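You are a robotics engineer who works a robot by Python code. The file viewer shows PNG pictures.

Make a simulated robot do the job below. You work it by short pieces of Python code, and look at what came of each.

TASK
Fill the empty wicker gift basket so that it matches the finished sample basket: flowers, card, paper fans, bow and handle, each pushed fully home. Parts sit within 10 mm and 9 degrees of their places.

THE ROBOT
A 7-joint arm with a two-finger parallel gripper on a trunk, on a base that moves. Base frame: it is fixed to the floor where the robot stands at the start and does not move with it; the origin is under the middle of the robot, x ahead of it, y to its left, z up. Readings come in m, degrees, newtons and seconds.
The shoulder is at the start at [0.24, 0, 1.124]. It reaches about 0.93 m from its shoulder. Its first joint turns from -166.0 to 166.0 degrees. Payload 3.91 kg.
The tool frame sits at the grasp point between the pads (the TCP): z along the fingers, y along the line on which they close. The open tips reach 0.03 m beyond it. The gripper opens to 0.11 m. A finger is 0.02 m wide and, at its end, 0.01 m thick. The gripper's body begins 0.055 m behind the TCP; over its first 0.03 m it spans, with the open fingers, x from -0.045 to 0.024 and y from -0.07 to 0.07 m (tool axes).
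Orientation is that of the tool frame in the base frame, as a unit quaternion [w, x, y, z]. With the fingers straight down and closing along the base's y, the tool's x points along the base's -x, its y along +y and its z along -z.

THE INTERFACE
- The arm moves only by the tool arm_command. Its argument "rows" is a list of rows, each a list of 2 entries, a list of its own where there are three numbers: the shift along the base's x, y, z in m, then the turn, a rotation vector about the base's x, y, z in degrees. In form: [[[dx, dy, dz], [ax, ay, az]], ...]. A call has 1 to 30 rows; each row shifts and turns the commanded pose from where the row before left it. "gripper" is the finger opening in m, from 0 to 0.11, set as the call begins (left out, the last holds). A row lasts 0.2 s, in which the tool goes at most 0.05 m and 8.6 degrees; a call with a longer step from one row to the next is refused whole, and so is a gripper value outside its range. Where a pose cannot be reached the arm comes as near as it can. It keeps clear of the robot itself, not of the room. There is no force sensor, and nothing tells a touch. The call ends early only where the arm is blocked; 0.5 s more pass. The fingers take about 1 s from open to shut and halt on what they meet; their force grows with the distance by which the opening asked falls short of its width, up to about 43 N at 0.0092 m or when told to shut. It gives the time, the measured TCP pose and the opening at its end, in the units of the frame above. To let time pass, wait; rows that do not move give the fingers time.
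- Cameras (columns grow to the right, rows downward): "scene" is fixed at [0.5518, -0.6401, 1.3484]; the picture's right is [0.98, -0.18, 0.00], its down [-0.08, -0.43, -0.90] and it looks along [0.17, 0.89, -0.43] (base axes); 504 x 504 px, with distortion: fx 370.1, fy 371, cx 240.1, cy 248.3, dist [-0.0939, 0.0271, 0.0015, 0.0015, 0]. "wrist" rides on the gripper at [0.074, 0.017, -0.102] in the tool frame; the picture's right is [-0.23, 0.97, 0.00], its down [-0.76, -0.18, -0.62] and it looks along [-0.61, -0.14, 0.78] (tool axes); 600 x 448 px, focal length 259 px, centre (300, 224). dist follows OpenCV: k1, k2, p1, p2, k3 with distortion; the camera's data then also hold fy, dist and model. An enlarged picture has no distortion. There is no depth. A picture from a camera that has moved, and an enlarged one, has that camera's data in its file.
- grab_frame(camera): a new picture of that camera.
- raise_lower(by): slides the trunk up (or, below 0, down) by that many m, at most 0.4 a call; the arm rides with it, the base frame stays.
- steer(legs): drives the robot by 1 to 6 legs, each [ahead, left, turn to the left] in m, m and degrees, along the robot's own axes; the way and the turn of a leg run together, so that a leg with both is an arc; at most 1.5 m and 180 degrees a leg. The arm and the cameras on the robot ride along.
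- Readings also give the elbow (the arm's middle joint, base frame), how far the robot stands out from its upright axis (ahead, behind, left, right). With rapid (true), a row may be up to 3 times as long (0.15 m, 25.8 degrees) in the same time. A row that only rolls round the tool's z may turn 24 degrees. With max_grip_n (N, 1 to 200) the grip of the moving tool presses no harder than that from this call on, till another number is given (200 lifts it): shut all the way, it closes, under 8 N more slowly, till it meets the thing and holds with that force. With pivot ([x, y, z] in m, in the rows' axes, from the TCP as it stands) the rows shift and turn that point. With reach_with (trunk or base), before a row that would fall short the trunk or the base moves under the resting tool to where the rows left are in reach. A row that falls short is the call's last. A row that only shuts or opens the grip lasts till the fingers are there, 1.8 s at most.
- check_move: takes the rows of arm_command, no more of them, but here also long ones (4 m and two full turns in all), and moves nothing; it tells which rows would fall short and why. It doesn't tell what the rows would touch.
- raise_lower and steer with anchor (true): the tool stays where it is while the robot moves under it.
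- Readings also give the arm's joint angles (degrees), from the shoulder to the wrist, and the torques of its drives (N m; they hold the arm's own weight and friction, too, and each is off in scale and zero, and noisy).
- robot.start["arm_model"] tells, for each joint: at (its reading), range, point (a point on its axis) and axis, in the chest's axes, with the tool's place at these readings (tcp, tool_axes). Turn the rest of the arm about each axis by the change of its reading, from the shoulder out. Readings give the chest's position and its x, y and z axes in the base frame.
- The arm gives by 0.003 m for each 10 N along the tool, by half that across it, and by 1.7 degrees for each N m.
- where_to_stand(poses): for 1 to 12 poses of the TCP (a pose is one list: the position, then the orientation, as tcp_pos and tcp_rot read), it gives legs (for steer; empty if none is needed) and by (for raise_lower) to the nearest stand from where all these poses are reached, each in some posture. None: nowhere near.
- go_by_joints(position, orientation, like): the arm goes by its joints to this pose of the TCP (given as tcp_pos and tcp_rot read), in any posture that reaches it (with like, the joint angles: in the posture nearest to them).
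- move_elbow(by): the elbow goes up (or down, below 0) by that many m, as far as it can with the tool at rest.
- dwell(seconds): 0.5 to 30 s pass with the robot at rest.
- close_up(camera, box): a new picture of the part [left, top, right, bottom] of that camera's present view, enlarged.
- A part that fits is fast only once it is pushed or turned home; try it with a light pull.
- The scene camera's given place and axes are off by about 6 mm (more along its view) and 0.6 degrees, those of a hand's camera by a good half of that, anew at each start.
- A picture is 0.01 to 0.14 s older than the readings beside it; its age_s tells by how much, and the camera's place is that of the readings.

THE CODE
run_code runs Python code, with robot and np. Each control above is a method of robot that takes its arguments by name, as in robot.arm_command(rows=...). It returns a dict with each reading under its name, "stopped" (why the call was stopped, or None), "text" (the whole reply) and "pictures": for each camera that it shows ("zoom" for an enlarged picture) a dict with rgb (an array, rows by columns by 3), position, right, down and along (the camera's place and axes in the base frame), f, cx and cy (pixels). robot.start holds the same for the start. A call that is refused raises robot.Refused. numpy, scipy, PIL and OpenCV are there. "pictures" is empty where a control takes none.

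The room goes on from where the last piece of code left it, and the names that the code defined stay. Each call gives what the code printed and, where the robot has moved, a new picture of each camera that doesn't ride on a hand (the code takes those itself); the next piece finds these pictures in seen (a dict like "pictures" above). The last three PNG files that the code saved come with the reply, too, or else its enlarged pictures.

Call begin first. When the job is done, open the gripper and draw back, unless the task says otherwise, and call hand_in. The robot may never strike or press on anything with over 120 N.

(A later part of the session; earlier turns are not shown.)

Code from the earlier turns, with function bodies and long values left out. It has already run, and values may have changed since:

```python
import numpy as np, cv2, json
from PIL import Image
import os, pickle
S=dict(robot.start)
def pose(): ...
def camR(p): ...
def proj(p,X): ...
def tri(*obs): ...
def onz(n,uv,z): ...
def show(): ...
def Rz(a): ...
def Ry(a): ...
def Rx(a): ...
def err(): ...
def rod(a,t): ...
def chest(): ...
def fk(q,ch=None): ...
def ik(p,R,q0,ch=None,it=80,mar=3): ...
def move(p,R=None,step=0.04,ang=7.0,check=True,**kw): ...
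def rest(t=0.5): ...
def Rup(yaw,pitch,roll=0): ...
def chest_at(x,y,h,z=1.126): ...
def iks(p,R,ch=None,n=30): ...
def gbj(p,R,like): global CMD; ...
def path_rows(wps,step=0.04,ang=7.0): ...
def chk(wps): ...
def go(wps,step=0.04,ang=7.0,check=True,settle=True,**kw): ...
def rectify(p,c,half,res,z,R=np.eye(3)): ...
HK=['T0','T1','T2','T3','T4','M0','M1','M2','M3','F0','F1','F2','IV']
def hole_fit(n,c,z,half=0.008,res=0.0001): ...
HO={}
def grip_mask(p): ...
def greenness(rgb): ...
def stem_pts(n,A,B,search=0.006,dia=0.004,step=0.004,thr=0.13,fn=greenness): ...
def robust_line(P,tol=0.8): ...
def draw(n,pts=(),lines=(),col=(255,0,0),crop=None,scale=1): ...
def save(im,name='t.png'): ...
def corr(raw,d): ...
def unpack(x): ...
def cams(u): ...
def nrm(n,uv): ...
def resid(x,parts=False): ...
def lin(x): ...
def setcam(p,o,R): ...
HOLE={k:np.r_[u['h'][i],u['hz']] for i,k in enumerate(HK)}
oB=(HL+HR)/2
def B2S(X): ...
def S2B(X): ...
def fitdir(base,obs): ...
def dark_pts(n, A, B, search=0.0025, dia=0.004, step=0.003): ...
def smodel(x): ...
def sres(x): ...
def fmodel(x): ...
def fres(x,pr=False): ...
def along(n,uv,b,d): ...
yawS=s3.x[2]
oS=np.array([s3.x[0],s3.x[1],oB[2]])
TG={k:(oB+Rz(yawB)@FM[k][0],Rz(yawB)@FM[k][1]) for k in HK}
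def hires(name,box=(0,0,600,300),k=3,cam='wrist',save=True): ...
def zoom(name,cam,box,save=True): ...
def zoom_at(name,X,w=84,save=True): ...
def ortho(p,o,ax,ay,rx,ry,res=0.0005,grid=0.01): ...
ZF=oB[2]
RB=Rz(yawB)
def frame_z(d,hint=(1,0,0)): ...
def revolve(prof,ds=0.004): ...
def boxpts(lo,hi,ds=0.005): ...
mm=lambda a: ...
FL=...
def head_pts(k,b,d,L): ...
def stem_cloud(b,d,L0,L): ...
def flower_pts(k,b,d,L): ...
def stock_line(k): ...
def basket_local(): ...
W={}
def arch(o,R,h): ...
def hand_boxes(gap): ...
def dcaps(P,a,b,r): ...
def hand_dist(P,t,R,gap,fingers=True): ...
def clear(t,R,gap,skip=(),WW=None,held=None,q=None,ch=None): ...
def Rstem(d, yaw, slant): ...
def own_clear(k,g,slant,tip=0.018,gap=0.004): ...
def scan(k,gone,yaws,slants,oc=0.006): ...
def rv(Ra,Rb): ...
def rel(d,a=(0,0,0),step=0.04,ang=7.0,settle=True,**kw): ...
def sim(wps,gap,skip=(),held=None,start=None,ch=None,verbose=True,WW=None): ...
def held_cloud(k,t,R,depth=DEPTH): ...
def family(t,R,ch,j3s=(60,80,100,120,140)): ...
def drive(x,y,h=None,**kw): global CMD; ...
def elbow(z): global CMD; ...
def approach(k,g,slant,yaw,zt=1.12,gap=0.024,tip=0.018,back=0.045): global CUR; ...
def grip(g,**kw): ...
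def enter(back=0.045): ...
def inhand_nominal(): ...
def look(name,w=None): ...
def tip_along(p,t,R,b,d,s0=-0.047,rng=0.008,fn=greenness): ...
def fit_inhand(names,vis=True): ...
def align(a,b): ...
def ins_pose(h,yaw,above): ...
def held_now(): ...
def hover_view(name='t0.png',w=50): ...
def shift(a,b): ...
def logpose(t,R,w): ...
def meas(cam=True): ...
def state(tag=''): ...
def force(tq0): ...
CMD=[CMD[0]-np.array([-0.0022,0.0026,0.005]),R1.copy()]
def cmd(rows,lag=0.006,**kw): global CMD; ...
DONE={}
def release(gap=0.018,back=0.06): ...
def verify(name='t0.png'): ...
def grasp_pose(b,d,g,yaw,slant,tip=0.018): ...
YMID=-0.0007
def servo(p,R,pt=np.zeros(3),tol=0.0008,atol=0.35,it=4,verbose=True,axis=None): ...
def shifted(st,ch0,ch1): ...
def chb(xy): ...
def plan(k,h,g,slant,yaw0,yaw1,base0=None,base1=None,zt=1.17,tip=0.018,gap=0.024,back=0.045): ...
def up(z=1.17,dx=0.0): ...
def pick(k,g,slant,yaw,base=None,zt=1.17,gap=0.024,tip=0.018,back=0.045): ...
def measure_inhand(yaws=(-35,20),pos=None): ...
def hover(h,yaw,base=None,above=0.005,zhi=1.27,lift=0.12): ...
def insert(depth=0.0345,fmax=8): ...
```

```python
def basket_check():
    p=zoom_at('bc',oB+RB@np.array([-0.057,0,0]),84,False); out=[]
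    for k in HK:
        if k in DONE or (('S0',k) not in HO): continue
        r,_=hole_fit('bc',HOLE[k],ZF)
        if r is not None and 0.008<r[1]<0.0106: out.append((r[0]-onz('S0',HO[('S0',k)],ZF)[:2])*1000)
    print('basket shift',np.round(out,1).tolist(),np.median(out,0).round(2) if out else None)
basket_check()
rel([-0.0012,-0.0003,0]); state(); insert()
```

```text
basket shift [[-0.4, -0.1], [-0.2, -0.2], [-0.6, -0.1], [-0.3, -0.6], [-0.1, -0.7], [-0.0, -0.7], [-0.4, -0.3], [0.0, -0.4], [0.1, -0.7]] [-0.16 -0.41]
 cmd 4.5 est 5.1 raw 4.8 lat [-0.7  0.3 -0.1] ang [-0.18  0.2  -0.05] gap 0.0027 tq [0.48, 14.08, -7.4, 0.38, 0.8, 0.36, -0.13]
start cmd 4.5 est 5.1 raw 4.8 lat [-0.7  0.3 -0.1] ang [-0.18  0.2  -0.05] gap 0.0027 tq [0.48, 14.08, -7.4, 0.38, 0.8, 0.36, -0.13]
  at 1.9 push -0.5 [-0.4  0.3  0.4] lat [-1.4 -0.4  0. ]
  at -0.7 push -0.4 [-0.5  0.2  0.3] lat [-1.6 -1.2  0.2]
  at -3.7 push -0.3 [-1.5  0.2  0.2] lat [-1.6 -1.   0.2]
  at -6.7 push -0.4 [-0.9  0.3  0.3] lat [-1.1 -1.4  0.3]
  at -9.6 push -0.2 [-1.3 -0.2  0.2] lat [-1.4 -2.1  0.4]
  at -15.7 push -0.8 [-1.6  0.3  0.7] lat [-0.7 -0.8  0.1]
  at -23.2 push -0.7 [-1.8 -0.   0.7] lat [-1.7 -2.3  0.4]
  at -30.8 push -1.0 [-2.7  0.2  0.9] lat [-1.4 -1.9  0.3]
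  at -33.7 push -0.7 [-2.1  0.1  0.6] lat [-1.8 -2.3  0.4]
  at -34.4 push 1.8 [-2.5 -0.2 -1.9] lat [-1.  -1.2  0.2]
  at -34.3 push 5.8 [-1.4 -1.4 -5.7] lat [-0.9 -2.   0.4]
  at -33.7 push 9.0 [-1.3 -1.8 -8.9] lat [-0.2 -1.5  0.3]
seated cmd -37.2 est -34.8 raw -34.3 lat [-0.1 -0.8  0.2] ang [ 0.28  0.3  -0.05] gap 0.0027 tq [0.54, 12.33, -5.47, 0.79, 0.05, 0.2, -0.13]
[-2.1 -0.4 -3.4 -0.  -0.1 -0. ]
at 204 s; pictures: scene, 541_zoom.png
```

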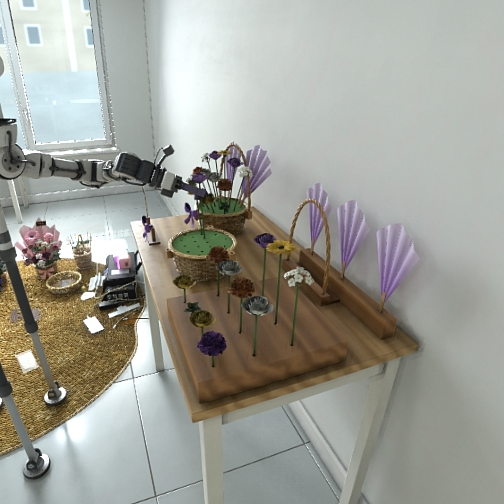

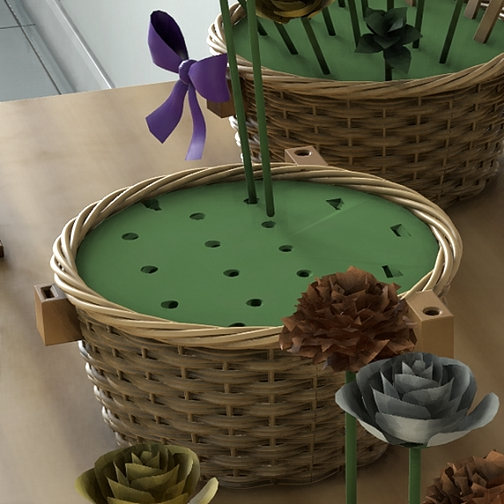

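```python
release(back=0.075); verify()
gone=[]
for k in ['Y','Pa']:
    scan(k,[],[-60,-50,-40,-30,-15,0,10,35],[30,35,40,45],oc=0.004)
plan('Pa','T3',0.120,43,-35,5,base0=(-0.12,0.50),base1=(-0.17,0.45));
```

```text
t 207.6 tcp [0.5536, 0.4316, 1.046] [0.066, 0.834, 0.094, 0.54] gap 0.0177 q [-59.0, 71.5, 82.2, 142.0, -20.4, -88.8, 98.3] elbow [0.2734, 0.7633, 1.0154] base [-0.1695, 0.4808, 0.6] trunk [-0.638, 0.044] stopped None
Y slant 30 g 147 [(-60, -19), (-50, -18), (-40, -14), (-30, -7), (-15, 7), (0, 12), (10, 12), (35, 13)]
Y slant 35 g 143 [(-60, -19), (-50, -17), (-40, -13), (-30, -8), (-15, 5), (0, 16), (10, 16), (35, 12)]
Y slant 40 g 137 [(-60, -19), (-50, -18), (-40, -15), (-30, -10), (-15, 2), (0, 16), (10, 18), (35, 10)]
Y slant 45 g 131 [(-60, -19), (-50, -18), (-40, -17), (-30, -12), (-15, -1), (0, 12), (10, 19), (35, 7)]
Pa slant 30 g 132 [(-60, 18), (-50, 9), (-40, 5), (-30, 6), (-15, 2), (0, -4), (10, -4), (35, -4)]
Pa slant 35 g 130 [(-60, 21), (-50, 14), (-40, 11), (-30, 12), (-15, 6), (0, 0), (10, 0), (35, -7)]
Pa slant 40 g 126 [(-60, 24), (-50, 17), (-40, 15), (-30, 16), (-15, 8), (0, 3), (10, 3), (35, -8)]
Pa slant 45 g 122 [(-60, 27), (-50, 20), (-40, 19), (-30, 18), (-15, 10), (0, 7), (10, 7), (35, -12)]
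own 7.2
  wp 0 ok clear 23 T1 margin 5 J4 [-52.  82.  61. 137. -40. -96. 102.] elbow z 1.09
  wp 0 ok clear 50 None margin 11 J4 [ -3.  95.  68.  79. -62. -77. 141.] elbow z 1.17
  wp 1 ok clear 21 Sa margin 30 J2 [ -7.  81.  78.  87. -49. -67. 134.] elbow z 1.08
  wp 2 ok clear 14 Sa margin 35 J7 [ -3.  80.  79.  78. -48. -62. 137.] elbow z 1.07
  wp 0 ok clear 15 Y/held margin 33 J7 [ -2.  85.  75.  78. -53. -67. 139.] elbow z 1.10
  wp 0 ok clear 22 Y margin 19 J2 [  7. 105.  64.  56. -67. -79. 153.] elbow z 1.23
  -- place
  wp 0 ok clear 50 None margin 9 J6 [ -22.  110.   66.   89.  -61. -106.  123.] elbow z 1.26
  wp 1 ok clear 50 None margin 9 J6 [ -25.   99.   76.  102.  -54. -102.  112.] elbow z 1.19
  wp 2 ok clear 11 basket/held margin 14 J6 [-29.  93.  82. 107. -48. -98. 108.] elbow z 1.15
  wp 0 ok clear 50 None margin 17 J6 [-31.  90.  86. 110. -44. -96. 106.] elbow z 1.13
  wp 0 ok clear 50 None margin 12 J6 [ -30.   93.   81.  115.  -49. -103.  104.] elbow z 1.15
at 208 s; pictures: scene, t0.png
```

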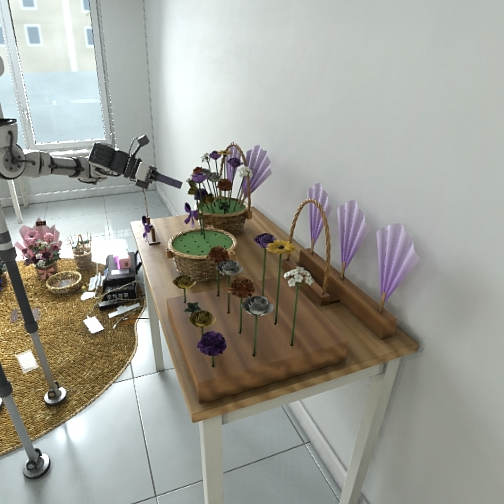

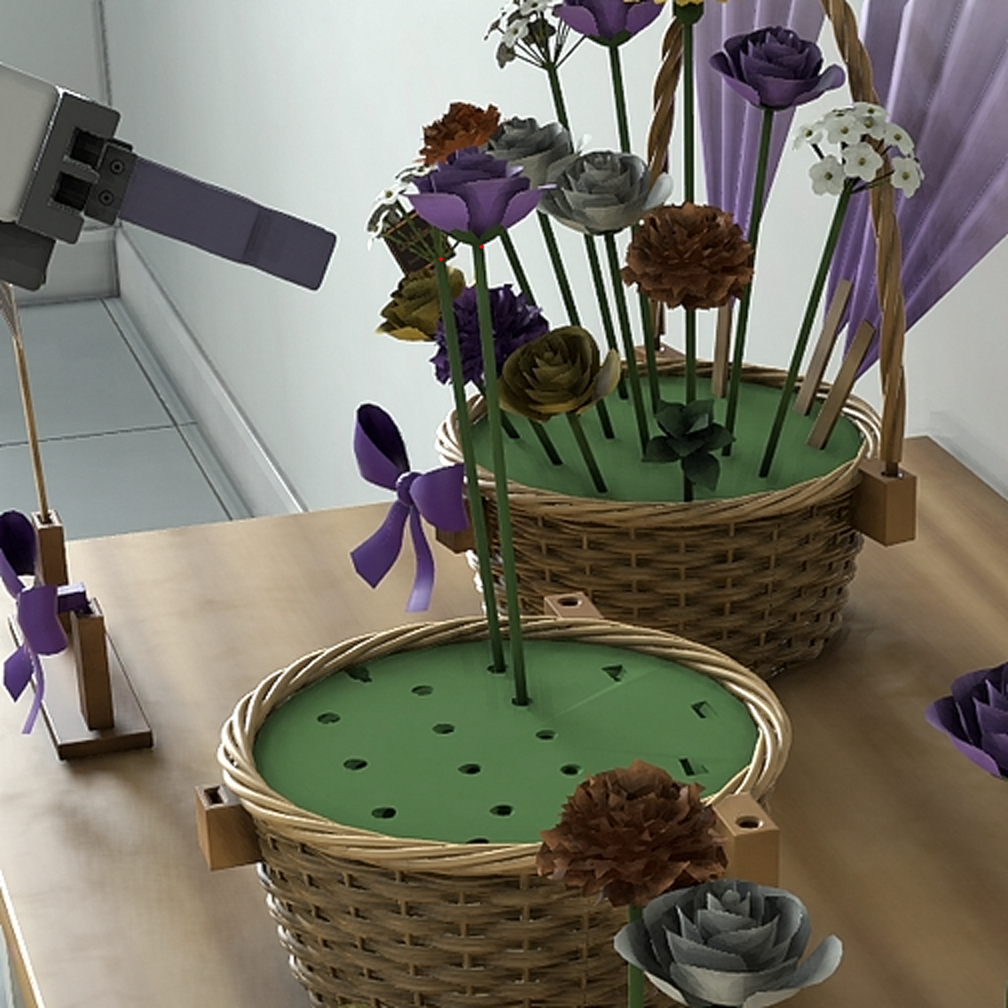

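```python
plan('Y','T2',0.140,36,8,5,base0=(-0.2,0.2),base1=(-0.22,0.42));
```

```text
own 6.7
  wp 0 ok clear 23 T1 margin 5 J4 [-52.  82.  61. 137. -40. -96. 102.] elbow z 1.09
  wp 0 ok clear 50 None margin 12 J4 [-16.  95.  71.  83. -42. -91. 113.] elbow z 1.17
  wp 1 ok clear 26 Pa margin 24 J6 [-19.  83.  81.  90. -31. -85. 104.] elbow z 1.09
  wp 2 ok clear 15 Bb margin 32 J6 [-17.  82.  83.  82. -30. -78. 106.] elbow z 1.08
  wp 0 ok clear 19 table/held margin 33 J6 [-16.  87.  78.  81. -35. -82. 110.] elbow z 1.11
  wp 0 ok clear 33 block/held margin 19 J2 [ -9. 105.  67.  64. -47. -89. 124.] elbow z 1.23
  -- place
  wp 0 ok clear 43 T1/held margin 20 J2 [-38.  98.  57.  98. -54. -95. 126.] elbow z 1.20
  wp 1 ok clear 41 T1/held margin 21 J6 [-42.  88.  65. 108. -46. -90. 120.] elbow z 1.13
  wp 2 ok clear 11 basket/held margin 25 J6 [-44.  82.  73. 112. -39. -87. 117.] elbow z 1.08
  wp 0 ok clear 26 T1 margin 29 J6 [-45.  78.  77. 113. -34. -84. 115.] elbow z 1.06
  wp 0 ok clear 22 T1 margin 23 J6 [-47.  80.  73. 122. -38. -92. 113.] elbow z 1.07
at 208 s; pictures: none, as the robot has not moved
```

```python
def measure_inhand(yaws=(-35,20),pos=None):
    up(1.27); bx,by,_=S['robot x, y, heading']; names=[]
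    for i,y in enumerate(yaws):
        P=np.array(pos if pos is not None else [bx+0.87,min(by-0.25,0.2),1.30])
        go([(P,Rup(y,CUR['slant']))]); look('m%d'%i); names.append('m%d'%i)
    fit_inhand(names); CUR['stip']=-0.0493; show()
    im=np.array(Image.open('t0.png')); im1=np.array(Image.open('t1.png')); pad=np.zeros((im.shape[0],im1.shape[1],3),np.uint8); pad[:,:im.shape[1]]=im; save(np.vstack([im1,pad]),'t1.png'); os.remove('t0.png')
up(1.17)
pick('Y',0.140,36,8,(-0.2,0.2))
measure_inhand(yaws=(10,-35),pos=[0.72,0.0,1.25])
hover('T2',5,(-0.22,0.42))
```

```text
t 212.8 tcp [0.5229, 0.1533, 1.1706] [0.066, 0.834, 0.094, 0.54] gap 0.0177 q [-51.8, 82.0, 61.3, 137.1, -39.9, -96.6, 101.3] elbow [0.2828, 0.4731, 1.092] base [-0.2027, 0.2039, 0.2] trunk [-0.64, 0.043] stopped None
clear (0.05, None)
  servo 1 [-0.3 -0.7 -0.4] [ 0.2  -0.05 -0.1 ]
t 219.6 tcp [0.7116, -0.0087, 1.0139] [-0.025, 0.891, 0.066, 0.449] gap 0.0237 q [-18.4, 82.7, 80.9, 89.1, -30.9, -84.8, 104.2] elbow [0.3878, 0.2942, 1.0842] base [-0.2027, 0.204, 0.2] trunk [-0.64, 0.043] stopped None
stem off (mm) -0.5 50
  servo 2 [-0.3 -0.7  1. ] [ 0.2   0.01 -0.14]
gap 0.003 [ 0.   0.  -1.2] [-0.4   0.03  0.12]
lift F [ 0.1 -0.5 -0.  -0.   0.  -0. ]
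m0 54 off 0.00 tip -49.1
m1 54 off -0.33 tip -48.5
shift [ 1.05 -1.75] tilt [-0.39 -0.49] grip pt [-0.8 -0.6 14.9] dir [ 0.8031  0.0001 -0.5959] tip [-152.4   -0.6  127.4]
t 233.8 tcp [0.7201, -0.0019, 1.2474] [0.137, 0.849, -0.269, 0.433] gap 0.003 q [-21.6, 93.5, 55.4, 76.8, -68.8, -72.8, 163.4] elbow [0.3816, 0.3141, 1.1662] base [-0.2027, 0.204, 0.2] trunk [-0.64, 0.043] stopped None
t 237.2 tcp [0.7016, 0.2151, 1.2474] [0.136, 0.85, -0.268, 0.433] gap 0.003 q [-21.6, 93.5, 55.4, 76.9, -68.8, -72.8, 163.4] elbow [0.3633, 0.5288, 1.1656] base [-0.2164, 0.4217, 0.6] trunk [-0.641, 0.042] stopped None
clear (np.float64(0.027605239304811943), 'basket/held')
  servo 1 [-0.4 -0.7  0.6] [-0.01 -0.16 -0.16]
  servo 3 [-0.5 -0.4 -1.3] [-0.   -0.09 -0.16]
t 247.8 tcp [0.638, 0.3706, 1.0745] [-0.02, 0.893, 0.04, 0.449] gap 0.003 q [-44.1, 82.6, 72.7, 110.9, -39.9, -86.2, 116.8] elbow [0.2981, 0.6532, 1.0828] base [-0.2164, 0.4217, 0.6] trunk [-0.633, 0.05] stopped None
tip along 6.3 lateral [0.5 0.4 0. ] ang [-0.   -0.09 -0.  ]
scene: stem off axis 0.8 mm along [ 1.  -0.1  0. ] slope 0.32 deg 28
at 248 s; pictures: scene, t1.png, t0.png
```

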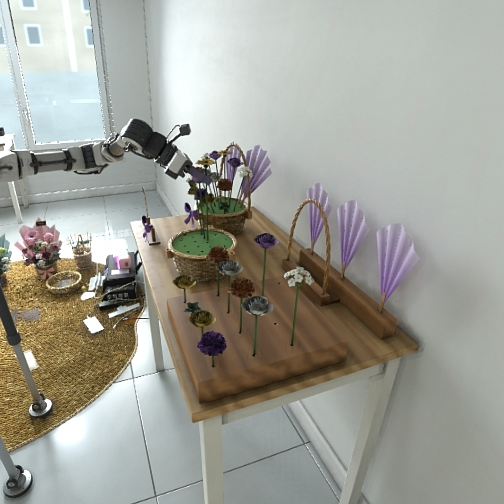

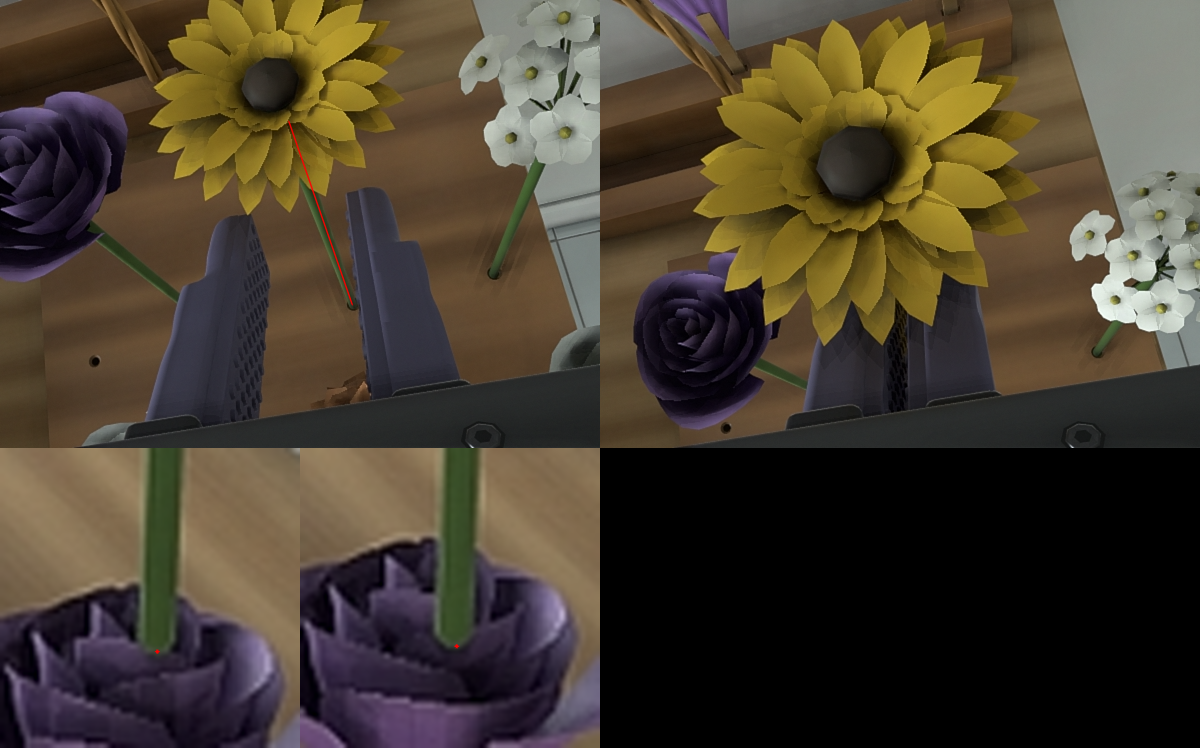

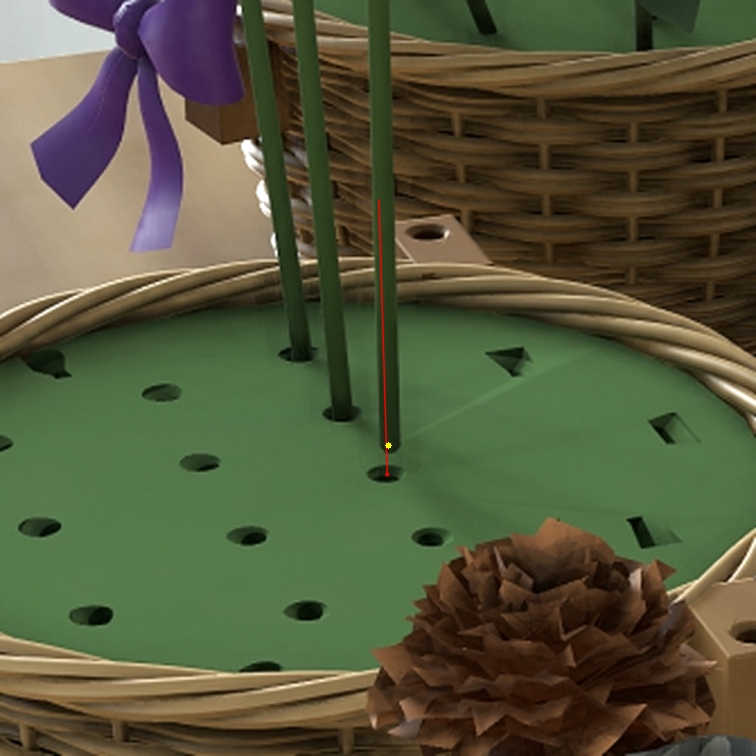

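```python
rel([-0.001,0,0]); insert(); release(back=0.08); verify()
plan('Pa','T3',0.122,42,-38,0,base0=(-0.15,0.50),base1=(-0.22,0.38));
```

```text
start cmd 4.3 est 4.8 raw 4.3 lat [-1.7 -0.3 -0. ] ang [ 0.05 -0.17  0.  ] gap 0.003 tq [0.23, 17.25, -8.23, -0.25, 0.66, 0.36, -0.12]
  at 2.0 push 0.2 [ 0.  -0.2 -0.2] lat [-1.1 -0.5 -0. ]
  at -1.1 push -0.3 [-0.4  0.   0.3] lat [-1.3 -0.2 -0. ]
  at -3.1 push 0.1 [-0.1  0.1 -0.1] lat [-0.9  0.2 -0. ]
  at -6.6 push 0.0 [-1.   0.7 -0. ] lat [-0.7  0.1 -0. ]
  at -9.7 push -0.4 [-0.6  0.4  0.4] lat [-1.1 -0.3 -0. ]
  at -16.4 push -0.2 [-0.9  0.4  0.2] lat [-1.5  0.2 -0. ]
  at -23.6 push -0.1 [-0.7  0.3  0.1] lat [-1.3 -0.5 -0. ]
  at -29.8 push -0.3 [-1.1  0.1  0.3] lat [-1.3  0.2 -0. ]
  at -34.1 push 0.1 [-1.4  0.4 -0.1] lat [-0.8  0.3 -0. ]
  at -33.8 push 3.6 [-0.9  0.4 -3.6] lat [-1.7 -0.3 -0. ]
  at -34.2 push 6.8 [-0.7  0.2 -6.8] lat [-1.5 -0.4 -0. ]
  at -33.7 push 10.2 [ -0.1   0.3 -10.2] lat [-1.1 -0.2 -0. ]
seated cmd -38.4 est -33.8 raw -34.3 lat [-1.4 -0.1 -0. ] ang [-0.01  0.16  0.  ] gap 0.003 tq [0.25, 14.36, -5.97, -0.42, -0.09, -0.09, -0.1]
[-0.7  0.1 -5.   0.  -0.1  0. ]
t 267.0 tcp [0.5709, 0.3646, 1.0783] [-0.021, 0.892, 0.04, 0.45] gap 0.0177 q [-47.6, 81.8, 71.7, 123.5, -40.7, -93.7, 111.9] elbow [0.285, 0.6668, 1.0776] base [-0.2164, 0.4217, 0.6] trunk [-0.633, 0.05] stopped None
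own 6.4
  wp 0 ok clear 17 T2 margin 17 J6 [-44.  89.  62. 118. -50. -98. 116.] elbow z 1.13
  wp 0 ok clear 50 None margin 18 J6 [ -2.  94.  65.  72. -63. -73. 150.] elbow z 1.16
  wp 1 ok clear 22 Sa margin 22 J7 [ -7.  80.  75.  81. -51. -63. 144.] elbow z 1.06
  wp 2 ok clear 15 Ba margin 25 J7 [ -2.  79.  75.  71. -51. -58. 147.] elbow z 1.06
  wp 0 ok clear 18 table/held margin 23 J7 [ -1.  84.  72.  70. -55. -63. 149.] elbow z 1.09
  wp 0 ok clear 33 block/held margin 9 J7 [ 10. 106.  62.  45. -68. -75. 163.] elbow z 1.23
  -- place
  wp 0 ok clear 21 T2/held margin 11 J7 [-29. 106.  63.  84. -60. -98. 137.] elbow z 1.24
  wp 1 ok clear 17 T2/held margin 18 J6 [-33.  95.  72.  98. -52. -93. 128.] elbow z 1.16
  wp 2 ok clear 11 basket/held margin 23 J6 [-37.  89.  77. 103. -46. -89. 125.] elbow z 1.12
  wp 0 ok clear 2 T2 margin 27 J6 [-39.  85.  81. 105. -43. -86. 123.] elbow z 1.10
  wp 0 ok clear 13 T2 margin 22 J6 [-41.  88.  77. 112. -47. -93. 121.] elbow z 1.12
at 267 s; pictures: scene, t0.png
```

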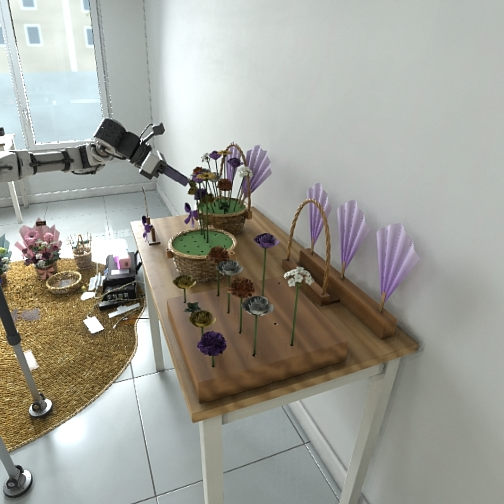

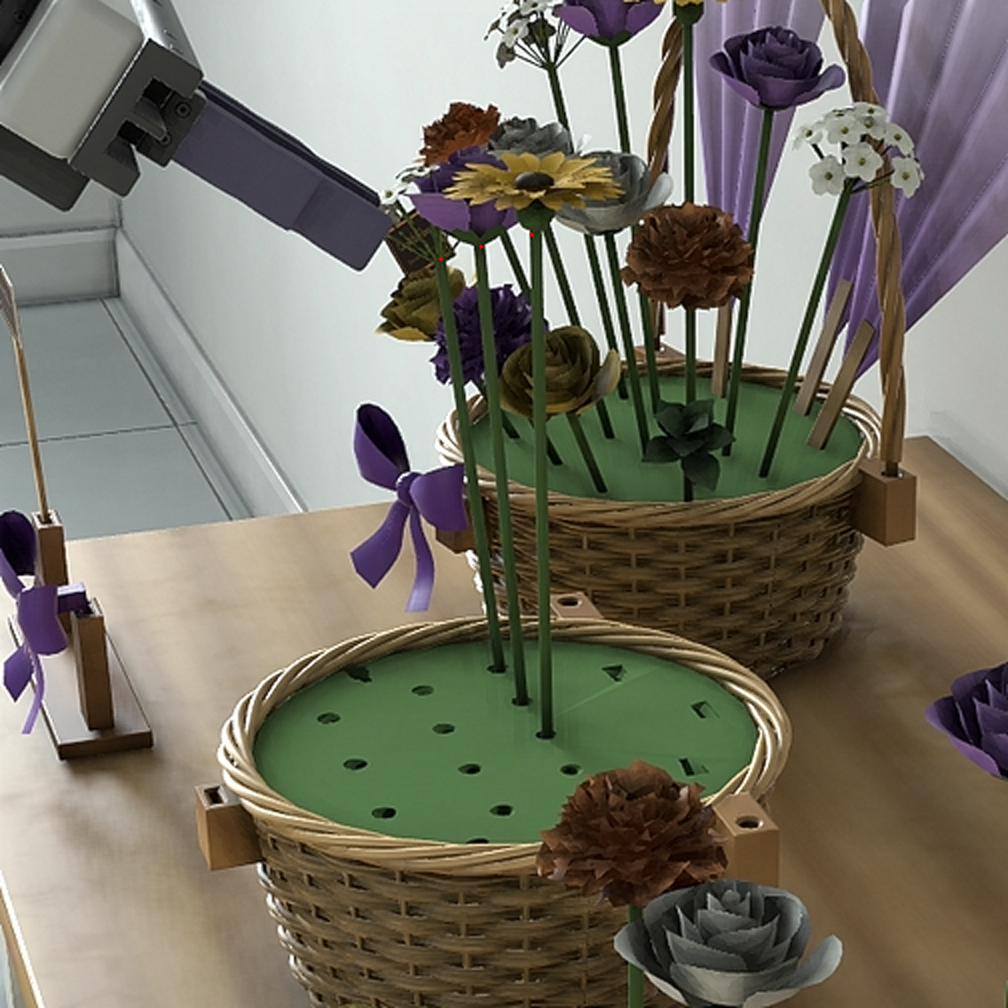

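```python
def scan_place(k,h,g,slant,yaws,tip=0.018):
    hb,hd=TG[h]; out=[]
    for y in yaws:
        t,R=grasp_pose(hb,hd,g+0.015,y,slant,tip); c=min([clear(t+hd*a,R,0.004,[k]) for a in (0,0.02,0.04)]+[clear(t-R[:,2]*a,R,0.018,[k]) for a in (0,0.02,0.04)],key=lambda c:c[0]); out.append((y,round(c[0]*1000),c[1]))
    print(k,h,slant,out)
scan_place('Pa','T3',0.125,38,[0,10,20,30,40])
plan('Pa','T3',0.125,38,-40,22,base0=(-0.12,0.52),base1=(-0.22,0.25));
```

```text
Pa T3 38 [(0, 5, 'T2'), (10, 16, 'T2'), (20, 27, 'T2'), (30, 29, 'T2'), (40, 27, 'T2')]
own 6.5
  wp 0 ok clear 17 T2 margin 17 J6 [-44.  89.  62. 118. -50. -98. 116.] elbow z 1.13
  wp 0 ok clear 50 None margin 18 J6 [ -4.  93.  66.  80. -60. -72. 145.] elbow z 1.15
  wp 1 ok clear 22 Sa margin 27 J7 [ -8.  79.  76.  88. -46. -62. 139.] elbow z 1.06
  wp 2 ok clear 11 Ba margin 30 J7 [ -3.  78.  77.  78. -46. -57. 142.] elbow z 1.05
  wp 0 ok clear 18 table/held margin 28 J7 [ -2.  83.  73.  77. -51. -61. 144.] elbow z 1.09
  wp 0 ok clear 33 block/held margin 16 J7 [  7. 103.  62.  58. -66. -73. 156.] elbow z 1.22
  -- place
  wp 0 ok clear 20 T2/held margin 14 J6 [ -40.  106.   66.   89.  -51. -101.  126.] elbow z 1.23
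  wp 1 ok clear 17 T2/held margin 15 J6 [-44.  95.  75. 101. -42. -97. 116.] elbow z 1.16
  wp 2 ok clear 11 basket/held margin 18 J6 [-47.  90.  81. 105. -37. -93. 113.] elbow z 1.12
  wp 0 ok clear 29 T2 margin 22 J6 [-49.  86.  85. 106. -33. -91. 111.] elbow z 1.10
  wp 0 ok clear 37 T2 margin 16 J6 [-49.  88.  82. 114. -36. -99. 108.] elbow z 1.11
at 267 s; pictures: none, as the robot has not moved
```

```python
up(1.17,-0.02)
pick('Pa',0.125,38,-40,(-0.12,0.52))
measure_inhand(yaws=(-35,10),pos=[0.72,0.17,1.28])
hover('T3',22,(-0.22,0.25))
```

```text
t 270.9 tcp [0.6502, 0.4604, 1.1692] [-0.02, 0.892, 0.04, 0.45] gap 0.0177 q [-44.8, 89.1, 60.7, 121.3, -50.9, -100.4, 113.8] elbow [0.3928, 0.756, 1.1289] base [-0.1216, 0.5172, 1.0] trunk [-0.633, 0.05] stopped None
clear (0.05, None)
  servo 1 [0.  0.5 0. ] [0.19 0.04 0.08]
t 277.2 tcp [0.7106, 0.1002, 0.9999] [0.15, 0.847, -0.307, 0.406] gap 0.0238 q [-8.1, 77.3, 76.4, 88.1, -44.9, -61.5, 138.8] elbow [0.4733, 0.5388, 1.0572] base [-0.1216, 0.5172, 1.0] trunk [-0.643, 0.039] stopped None
stem off (mm) -0.9 63
  servo 2 [ 0.4 -0.4  1.1] [0.12 0.   0.11]
gap 0.0027 [-0.1  0.7 -0.5] [-0.22 -0.07 -0.14]
lift F [ 0.9 -0.9 -0.7 -0.   0.  -0.1]
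m0 49 off -0.29 tip -48.7
m1 49 off 0.30 tip -48.1
shift [-0.13 -0.92] tilt [-0.02  0.46] grip pt [ 0.7 -0.4 18.2] dir [ 0.795   0.0017 -0.6067] tip [-137.1   -0.7  123.4]
t 292.0 tcp [0.7189, 0.1697, 1.2802] [-0.038, 0.895, 0.08, 0.437] gap 0.003 q [6.6, 108.9, 72.1, 64.8, -47.3, -101.5, 111.0] elbow [0.4473, 0.4497, 1.2574] base [-0.1216, 0.5172, 1.0] trunk [-0.643, 0.039] stopped None
t 295.8 tcp [0.6202, -0.0955, 1.2809] [-0.038, 0.895, 0.081, 0.437] gap 0.003 q [6.6, 108.9, 72.1, 64.8, -47.3, -101.5, 111.0] elbow [0.3473, 0.1845, 1.2579] base [-0.2239, 0.2476, 0.9] trunk [-0.645, 0.037] stopped None
clear (np.float64(0.026059589346255078), 'T2')
  servo 1 [0.6 0.1 0.7] [0.03 0.04 0.06]
  servo 1 [-0.2  0.1  0.1] [-0.02  0.11 -0.01]
t 305.3 tcp [0.6476, 0.2968, 1.0549] [-0.177, 0.874, 0.122, 0.436] gap 0.003 q [-47.0, 87.7, 81.4, 106.1, -34.0, -93.7, 112.5] elbow [0.2833, 0.498, 1.1128] base [-0.2239, 0.2476, 0.9] trunk [-0.639, 0.043] stopped None
tip along 5.0 lateral [ 0.2 -0.1 -0. ] ang [-0.02  0.1   0.02]
scene: stem off axis 1.4 mm along [ 0.99 -0.14 -0.07] slope -0.08 deg 27
at 305 s; pictures: scene, t1.png, t0.png
```

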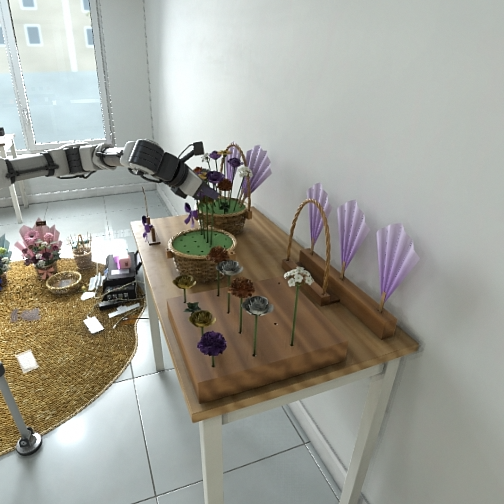

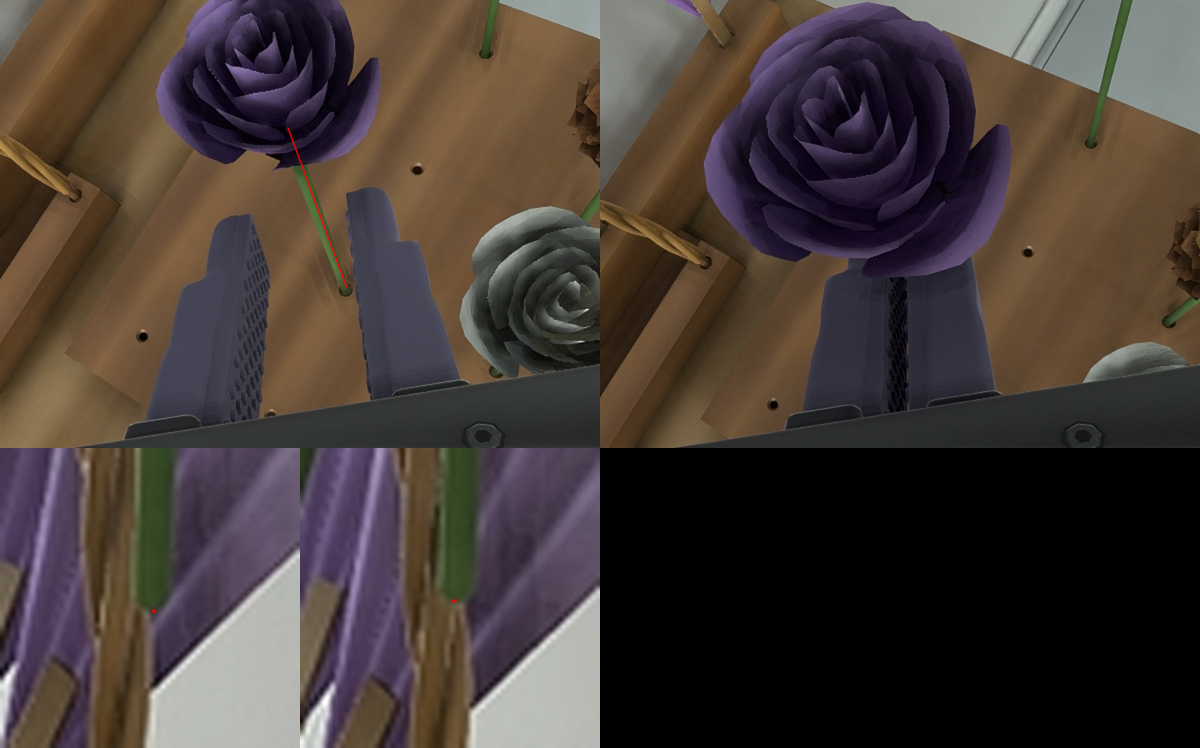

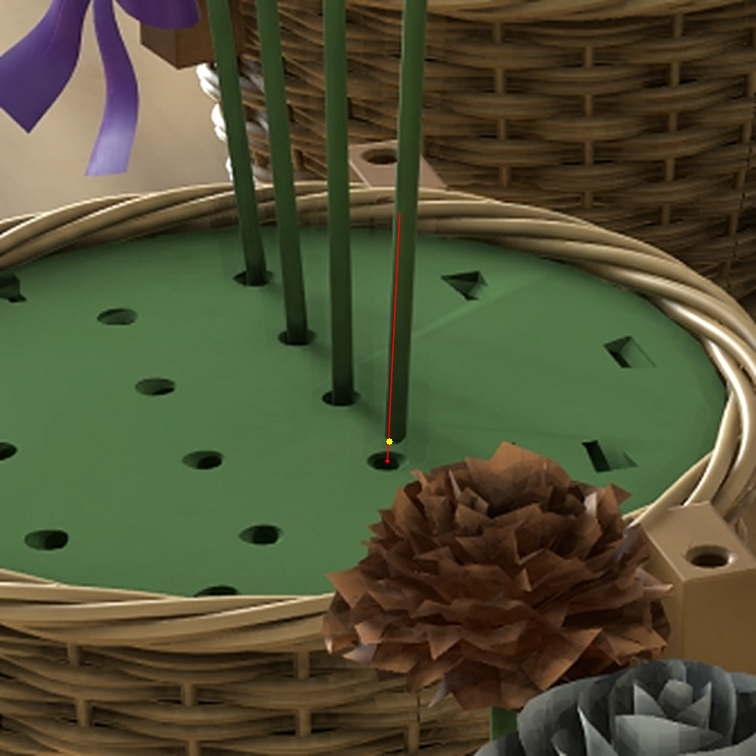

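```python
rel([-0.0013,0,0]); insert(); release(back=0.08); verify()
for k in ['Sb','Bb','Sa','Ba']: scan(k,[],[-50,-35,-20,0,10,25,40,55],[15,25,35])
scan('Wb',['Sb'],[-20,0,10,25,40,55],[15,25,35])
scan('Wb',[],[40,55,65,75],[15,25,35])
```

```text
start cmd 5.6 est 3.8 raw 4.6 lat [-1.7 -0.3 -0. ] ang [-0.06  0.11  0.02] gap 0.003 tq [0.32, 17.85, -8.53, -0.71, 0.81, 0.04, -0.12]
  at 2.3 push -0.1 [-0.1 -0.1  0.1] lat [-0.9 -0.8 -0.1]
  at -1.3 push 0.2 [ 0.3  0.1 -0.2] lat [-0.8  0.4  0.1]
  at -4.4 push -0.1 [-0.6 -0.1  0.1] lat [-1.4 -0.5 -0.1]
  at -7.4 push 0.4 [ 0.1 -0.5 -0.6] lat [-1.1 -0.9 -0.1]
  at -10.4 push 0.4 [ 0.1  0.1 -0.4] lat [-1.5 -0.7 -0.1]
  at -17.0 push -0.3 [-0.8 -0.5  0.3] lat [-0.6 -0.3 -0. ]
  at -24.3 push -0.2 [-0.5 -0.1  0.2] lat [-1.  -0.4 -0.1]
  at -31.5 push 0.2 [-0.3 -0.2 -0.3] lat [-0.9 -1.2 -0.2]
  at -33.4 push 0.4 [-1.  -0.3 -0.5] lat [-1.2 -0.3 -0. ]
  at -34.7 push 0.8 [-1.5  0.3 -0.7] lat [-1.3 -0.8 -0.1]
  at -34.8 push 3.9 [-1.3  0.4 -3.8] lat [-0.7  0.3  0.1]
  at -34.5 push 7.6 [-2.2  1.5 -7.3] lat [-1.   0.1  0.1]
  at -34.8 push 11.1 [ -1.    2.5 -10.8] lat [-0.9 -0.5 -0.1]
seated cmd -37.4 est -34.9 raw -35.0 lat [-1.2 -0.5 -0.1] ang [-0.04  0.29  0.06] gap 0.003 tq [-0.55, 14.91, -5.72, -0.95, -0.23, -0.53, -0.06]
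[-1.9  1.2 -5.8  0.1 -0.  -0. ]
t 325.2 tcp [0.5864, 0.2738, 1.0571] [-0.178, 0.875, 0.119, 0.433] gap 0.018 q [-48.8, 87.1, 80.6, 117.8, -34.9, -102.4, 108.0] elbow [0.2746, 0.5085, 1.1101] base [-0.2239, 0.2476, 0.9] trunk [-0.639, 0.043] stopped None
Sb slant 15 g 84 [(-50, -24), (-35, -11), (-20, -10), (0, -10), (10, -10), (25, -9), (40, 0), (55, 3)]
Sb slant 25 g 80 [(-50, -24), (-35, -13), (-20, -2), (0, -5), (10, -6), (25, -3), (40, 8), (55, 11)]
Sb slant 35 g 74 [(-50, -24), (-35, -16), (-20, -3), (0, 3), (10, 2), (25, 2), (40, 14), (55, 17)]
Bb slant 15 g 77 [(-50, -15), (-35, -8), (-20, -7), (0, -10), (10, -9), (25, -10), (40, -10), (55, -10)]
Bb slant 25 g 71 [(-50, -23), (-35, -14), (-20, -4), (0, -10), (10, -10), (25, -9), (40, -6), (55, -14)]
Bb slant 35 g 65 [(-50, -24), (-35, -19), (-20, -7), (0, -6), (10, -6), (25, -5), (40, -9), (55, -20)]
Sa slant 15 g 84 [(-50, -24), (-35, -11), (-20, -10), (0, 1), (10, 3), (25, 1), (40, -10), (55, -12)]
Sa slant 25 g 80 [(-50, -25), (-35, -13), (-20, -1), (0, 11), (10, 10), (25, 8), (40, -2), (55, -13)]
Sa slant 35 g 74 [(-50, -23), (-35, -16), (-20, -3), (0, 18), (10, 17), (25, 12), (40, -3), (55, -16)]
Ba slant 15 g 77 [(-50, 11), (-35, -3), (-20, -7), (0, -10), (10, -9), (25, -10), (40, -7), (55, -8)]
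Ba slant 25 g 71 [(-50, 14), (-35, 1), (-20, -1), (0, -10), (10, -10), (25, -9), (40, -3), (55, -14)]
Ba slant 35 g 65 [(-50, 18), (-35, 6), (-20, 3), (0, -6), (10, -6), (25, -5), (40, -9), (55, -20)]
Wb slant 15 g 124 [(-20, -10), (0, -10), (10, -5), (25, 12), (40, 36), (55, 50)]
Wb slant 25 g 118 [(-20, -10), (0, -3), (10, -1), (25, 15), (40, 38), (55, 50)]
Wb slant 35 g 110 [(-20, -6), (0, 4), (10, 3), (25, 16), (40, 38), (55, 50)]
Wb slant 15 g 124 [(40, -15), (55, -9), (65, 0), (75, 13)]
Wb slant 25 g 118 [(40, -8), (55, -4), (65, 1), (75, 14)]
Wb slant 35 g 110 [(40, -5), (55, -4), (65, 2), (75, 13)]
at 325 s; pictures: scene, t0.png
```

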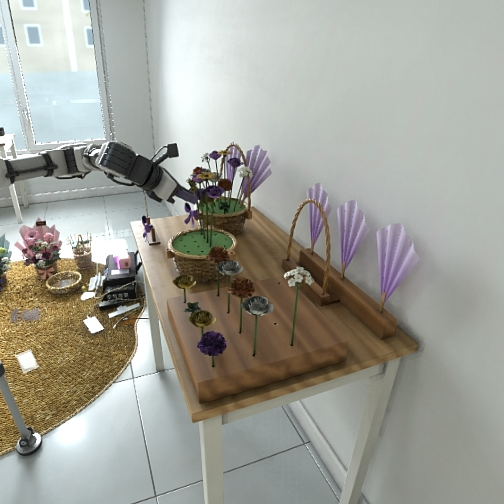

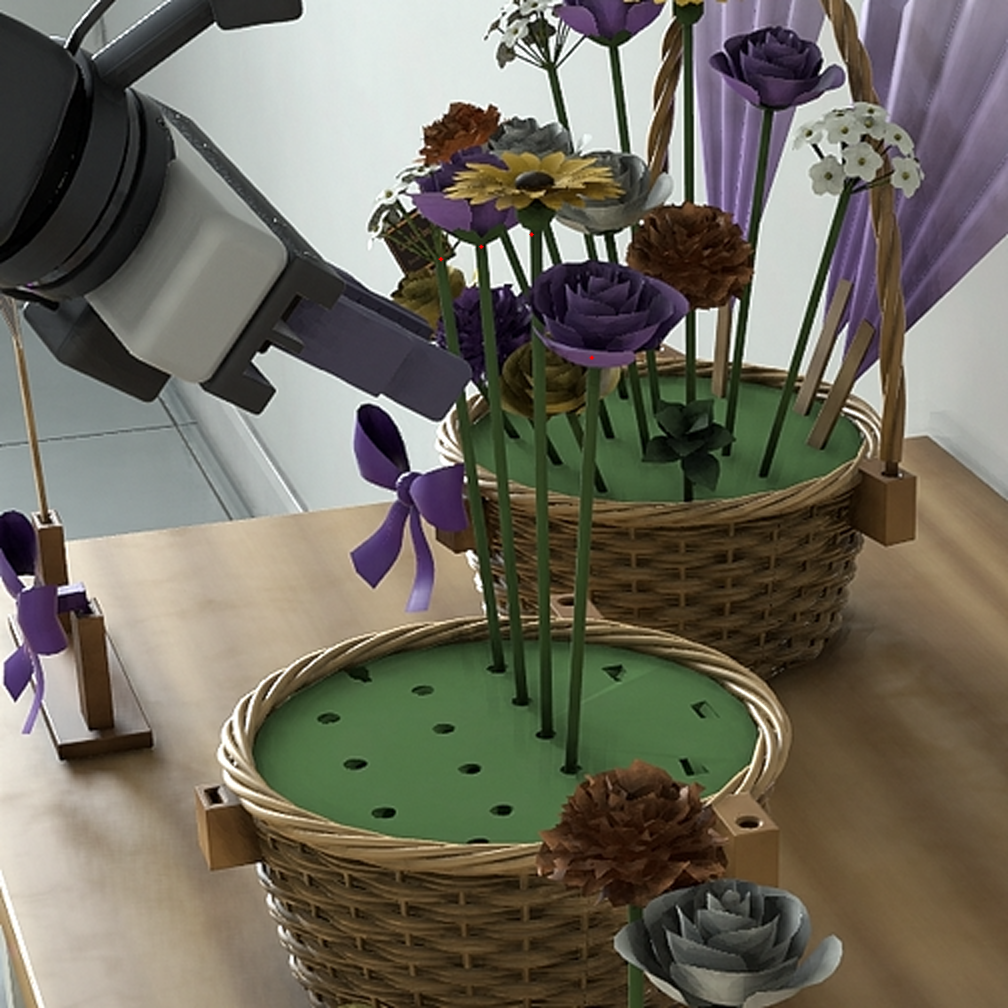

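```python
RS=Rz(yawS)
def SL(X): return (RS.T@(np.array(X)-oS)*1000).round(1)
CC={}
for nm,o in dict(TL=[('A2',(531,716)),('A4',(272,460)),('S0',(355,288)),('A1',(784,758))],TR=[('A2',(629,600)),('A4',(321,416)),('S0',(389,264)),('A1',(866,697))],BR=[('A2',(658,616)),('A4',(377,453)),('S0',(411,303))],BL=[('A2',(567,723)),('A4',(324,491))]).items():
    X,e=tri(*o); CC[nm]=SL(X); print('card',nm,SL(X),(e*1000).round(1))
print(np.linalg.norm(CC['TL']-CC['TR']),np.linalg.norm(CC['TR']-CC['BR']))
for nm,o in dict(fLa=[('A1',(688,284)),('A2',(296,144)),('A3',(271,167))],fLb=[('A1',(658,444)),('A2',(275,371)),('A3',(287,410))],fMa=[('A1',(866,179)),('A2',(487,44)),('A3',(384,76))],fRa=[('A1',(1089,135)),('S0',(796,96))],fRb=[('A1',(1188,243)),('S0',(862,236)),('A4',(1087,30))],
  hTop=[('A1',(975,238)),('A2',(640,14)),('A3',(596,12)),('S0',(628,62))],stickM=[('A4',(688,305)),('A2',(635,406)),('S0',(693,322)),('A1',(955,481))],stickMb=[('A4',(686,434)),('A2',(672,513)),('S0',(661,415))]).items():
    X,e=tri(*o); print(nm,SL(X),(e*1000).round(1))
hires('S2',(120,175,170,255),6,'scene');
```

```text
card TL [-124.1  144.2   71.6] [0.7 0.2 1.6 1.1]
card TR [-124.4   94.6   98.2] [1.3 0.5 0.1 1.6]
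card BR [-116.1   83.3   75. ] [0.3 0.4 0.3]
card BL [-116.6  131.8   49.4] [0.1 0.1]
56.283301253568986 27.10756352016906
fLa [ 69.1 106.7 218.5] [0.3 0.4 0.2]
fLb [ 54.9 158.3 150.2] [0.2 0.3 0.4]
fMa [116.7  -0.9 217.1] [0.3 0.5 0.4]
fRa [ 46.4 -99.8 223.5] [3.7 3.7]
fRb [  52.8 -158.5  151.1] [1.9 0.7 1.2]
hTop [ -9.7 -12.6 228.7] [9.1 3.5 5.4 4.5]
stickM [42.7 -0.6 59.6] [0.5 0.3 0.3 0.4]
stickMb [19.8  1.1 -0.7] [0.7 0.2 0.9]
at 325 s; pictures: S2.png
```

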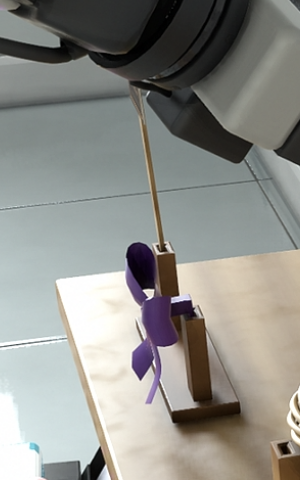

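```python
scan_place('Sa','M1',0.076,32,[-20,-10,0,10,20,30])
plan('Sa','M1',0.076,32,5,5,base0=(-0.28,0.25),base1=(-0.30,0.40));
```

```text
Sa M1 32 [(-20, 32, 'T1'), (-10, 33, 'T1'), (0, 34, 'T1'), (10, 37, 'T1'), (20, 36, 'T2'), (30, 35, 'T2')]
own 7.4
  wp 0 ok clear 24 T3 margin 8 J6 [ -46.   95.   69.  113.  -45. -107.  114.] elbow z 1.17
  wp 0 ok clear 50 None margin 9 J6 [-20.  94.  71.  92. -40. -91. 112.] elbow z 1.16
  wp 1 ok clear 28 Ba margin 24 J6 [-23.  78.  89.  97. -21. -81. 100.] elbow z 1.05
  wp 2 ok clear 16 Ga margin 36 J6 [-21.  76.  89.  88. -20. -74. 101.] elbow z 1.04
  wp 0 ok clear 18 table/held margin 37 J6 [-21.  82.  85.  90. -26. -78. 105.] elbow z 1.07
  wp 0 ok clear 33 block/held margin 20 J2 [-14. 104.  67.  74. -46. -88. 123.] elbow z 1.22
  -- place
  wp 0 ok clear 50 None margin 21 J2 [-49.  92.  58. 112. -41. -82. 118.] elbow z 1.15
  wp 1 ok clear 28 T2/held margin 25 J4 [-56.  74.  78. 122. -19. -75. 110.] elbow z 1.03
  wp 2 ok clear 10 basket/held margin 25 J4 [-56.  68.  85. 118.  -9. -69. 108.] elbow z 0.99
  wp 0 ok clear 37 T1 margin 30 J4 [-55.  65.  89. 114.  -3. -65. 106.] elbow z 0.97
  wp 0 ok clear 46 T1 margin 21 J4 [-60.  64.  90. 126.  -4. -72. 106.] elbow z 0.97
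at 325 s; pictures: none, as the robot has not moved
```

```python
up(1.17,-0.02)
pick('Sa',0.076,32,5,(-0.28,0.25))
measure_inhand(yaws=(10,-30),pos=[0.60,0.02,1.22])
hover('M1',5,(-0.30,0.40),zhi=1.2)
```

```text
t 328.9 tcp [0.5106, 0.2749, 1.1707] [-0.178, 0.875, 0.119, 0.433] gap 0.018 q [-50.9, 104.1, 73.3, 116.4, -53.5, -101.6, 106.6] elbow [0.1994, 0.507, 1.2244] base [-0.282, 0.2548, 0.9] trunk [-0.641, 0.042] stopped None
clear (0.05, None)
  servo 1 [-0.2  0.6  0.6] [-0.06 -0.02 -0.29]
t 334.6 tcp [0.6103, 0.0488, 0.9454] [-0.026, 0.877, 0.039, 0.479] gap 0.0241 q [-22.5, 85.9, 95.4, 96.5, -27.6, -78.4, 92.2] elbow [0.3041, 0.3651, 1.0883] base [-0.282, 0.2548, 0.9] trunk [-0.633, 0.049] stopped None
stem off (mm) 1.0 32
  servo 1 [ 0.5 -0.4 -0. ] [-0.06 -0.01 -0.3 ]
gap 0.0029 [-0.2  0.8  0.1] [-0.18  0.04  0.32]
lift F [-0.7 -0.2  0.6 -0.   0.1 -0. ]
m0 21 off -0.22 tip -54.3
m1 22 off -0.08 tip -54.4
shift [-0.74 -1.11] tilt [-0.13 -1.17] grip pt [-1.4 -0.7 15.9] dir [ 0.8364  0.0009 -0.5481] tip [-110.5   -0.8   87.4]
t 348.8 tcp [0.6006, 0.019, 1.2174] [0.127, 0.845, -0.224, 0.469] gap 0.0028 q [-28.1, 98.5, 68.1, 92.0, -65.3, -63.9, 141.3] elbow [0.2895, 0.4001, 1.1881] base [-0.282, 0.2548, 0.9] trunk [-0.639, 0.043] stopped None
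t 351.9 tcp [0.5832, 0.1628, 1.2184] [0.127, 0.845, -0.224, 0.469] gap 0.0028 q [-28.1, 98.5, 68.1, 92.2, -65.2, -63.9, 141.1] elbow [0.267, 0.5428, 1.1884] base [-0.2959, 0.3978, 0.4] trunk [-0.639, 0.043] stopped None
clear (np.float64(0.02741404261664281), 'basket/held')
  servo 1 [ 0.9 -0.2  0.2] [-0.16  0.13 -0.06]
  servo 2 [ 0.2 -0.3  0.5] [-0.2   0.12 -0.09]
t 362.1 tcp [0.5668, 0.3928, 1.0012] [0.014, 0.813, 0.065, 0.579] gap 0.0028 q [-56.3, 74.7, 88.8, 117.6, -11.8, -67.5, 101.8] elbow [0.1604, 0.674, 1.0275] base [-0.2959, 0.3978, 0.4] trunk [-0.639, 0.043] stopped None
tip along 4.6 lateral [-0.3  0.3 -0.1] ang [-0.21  0.12 -0.06]
scene: stem off axis 0.1 mm along [0.97 0.05 0.24] slope -0.18 deg 28
at 362 s; pictures: scene, t1.png, t0.png
```

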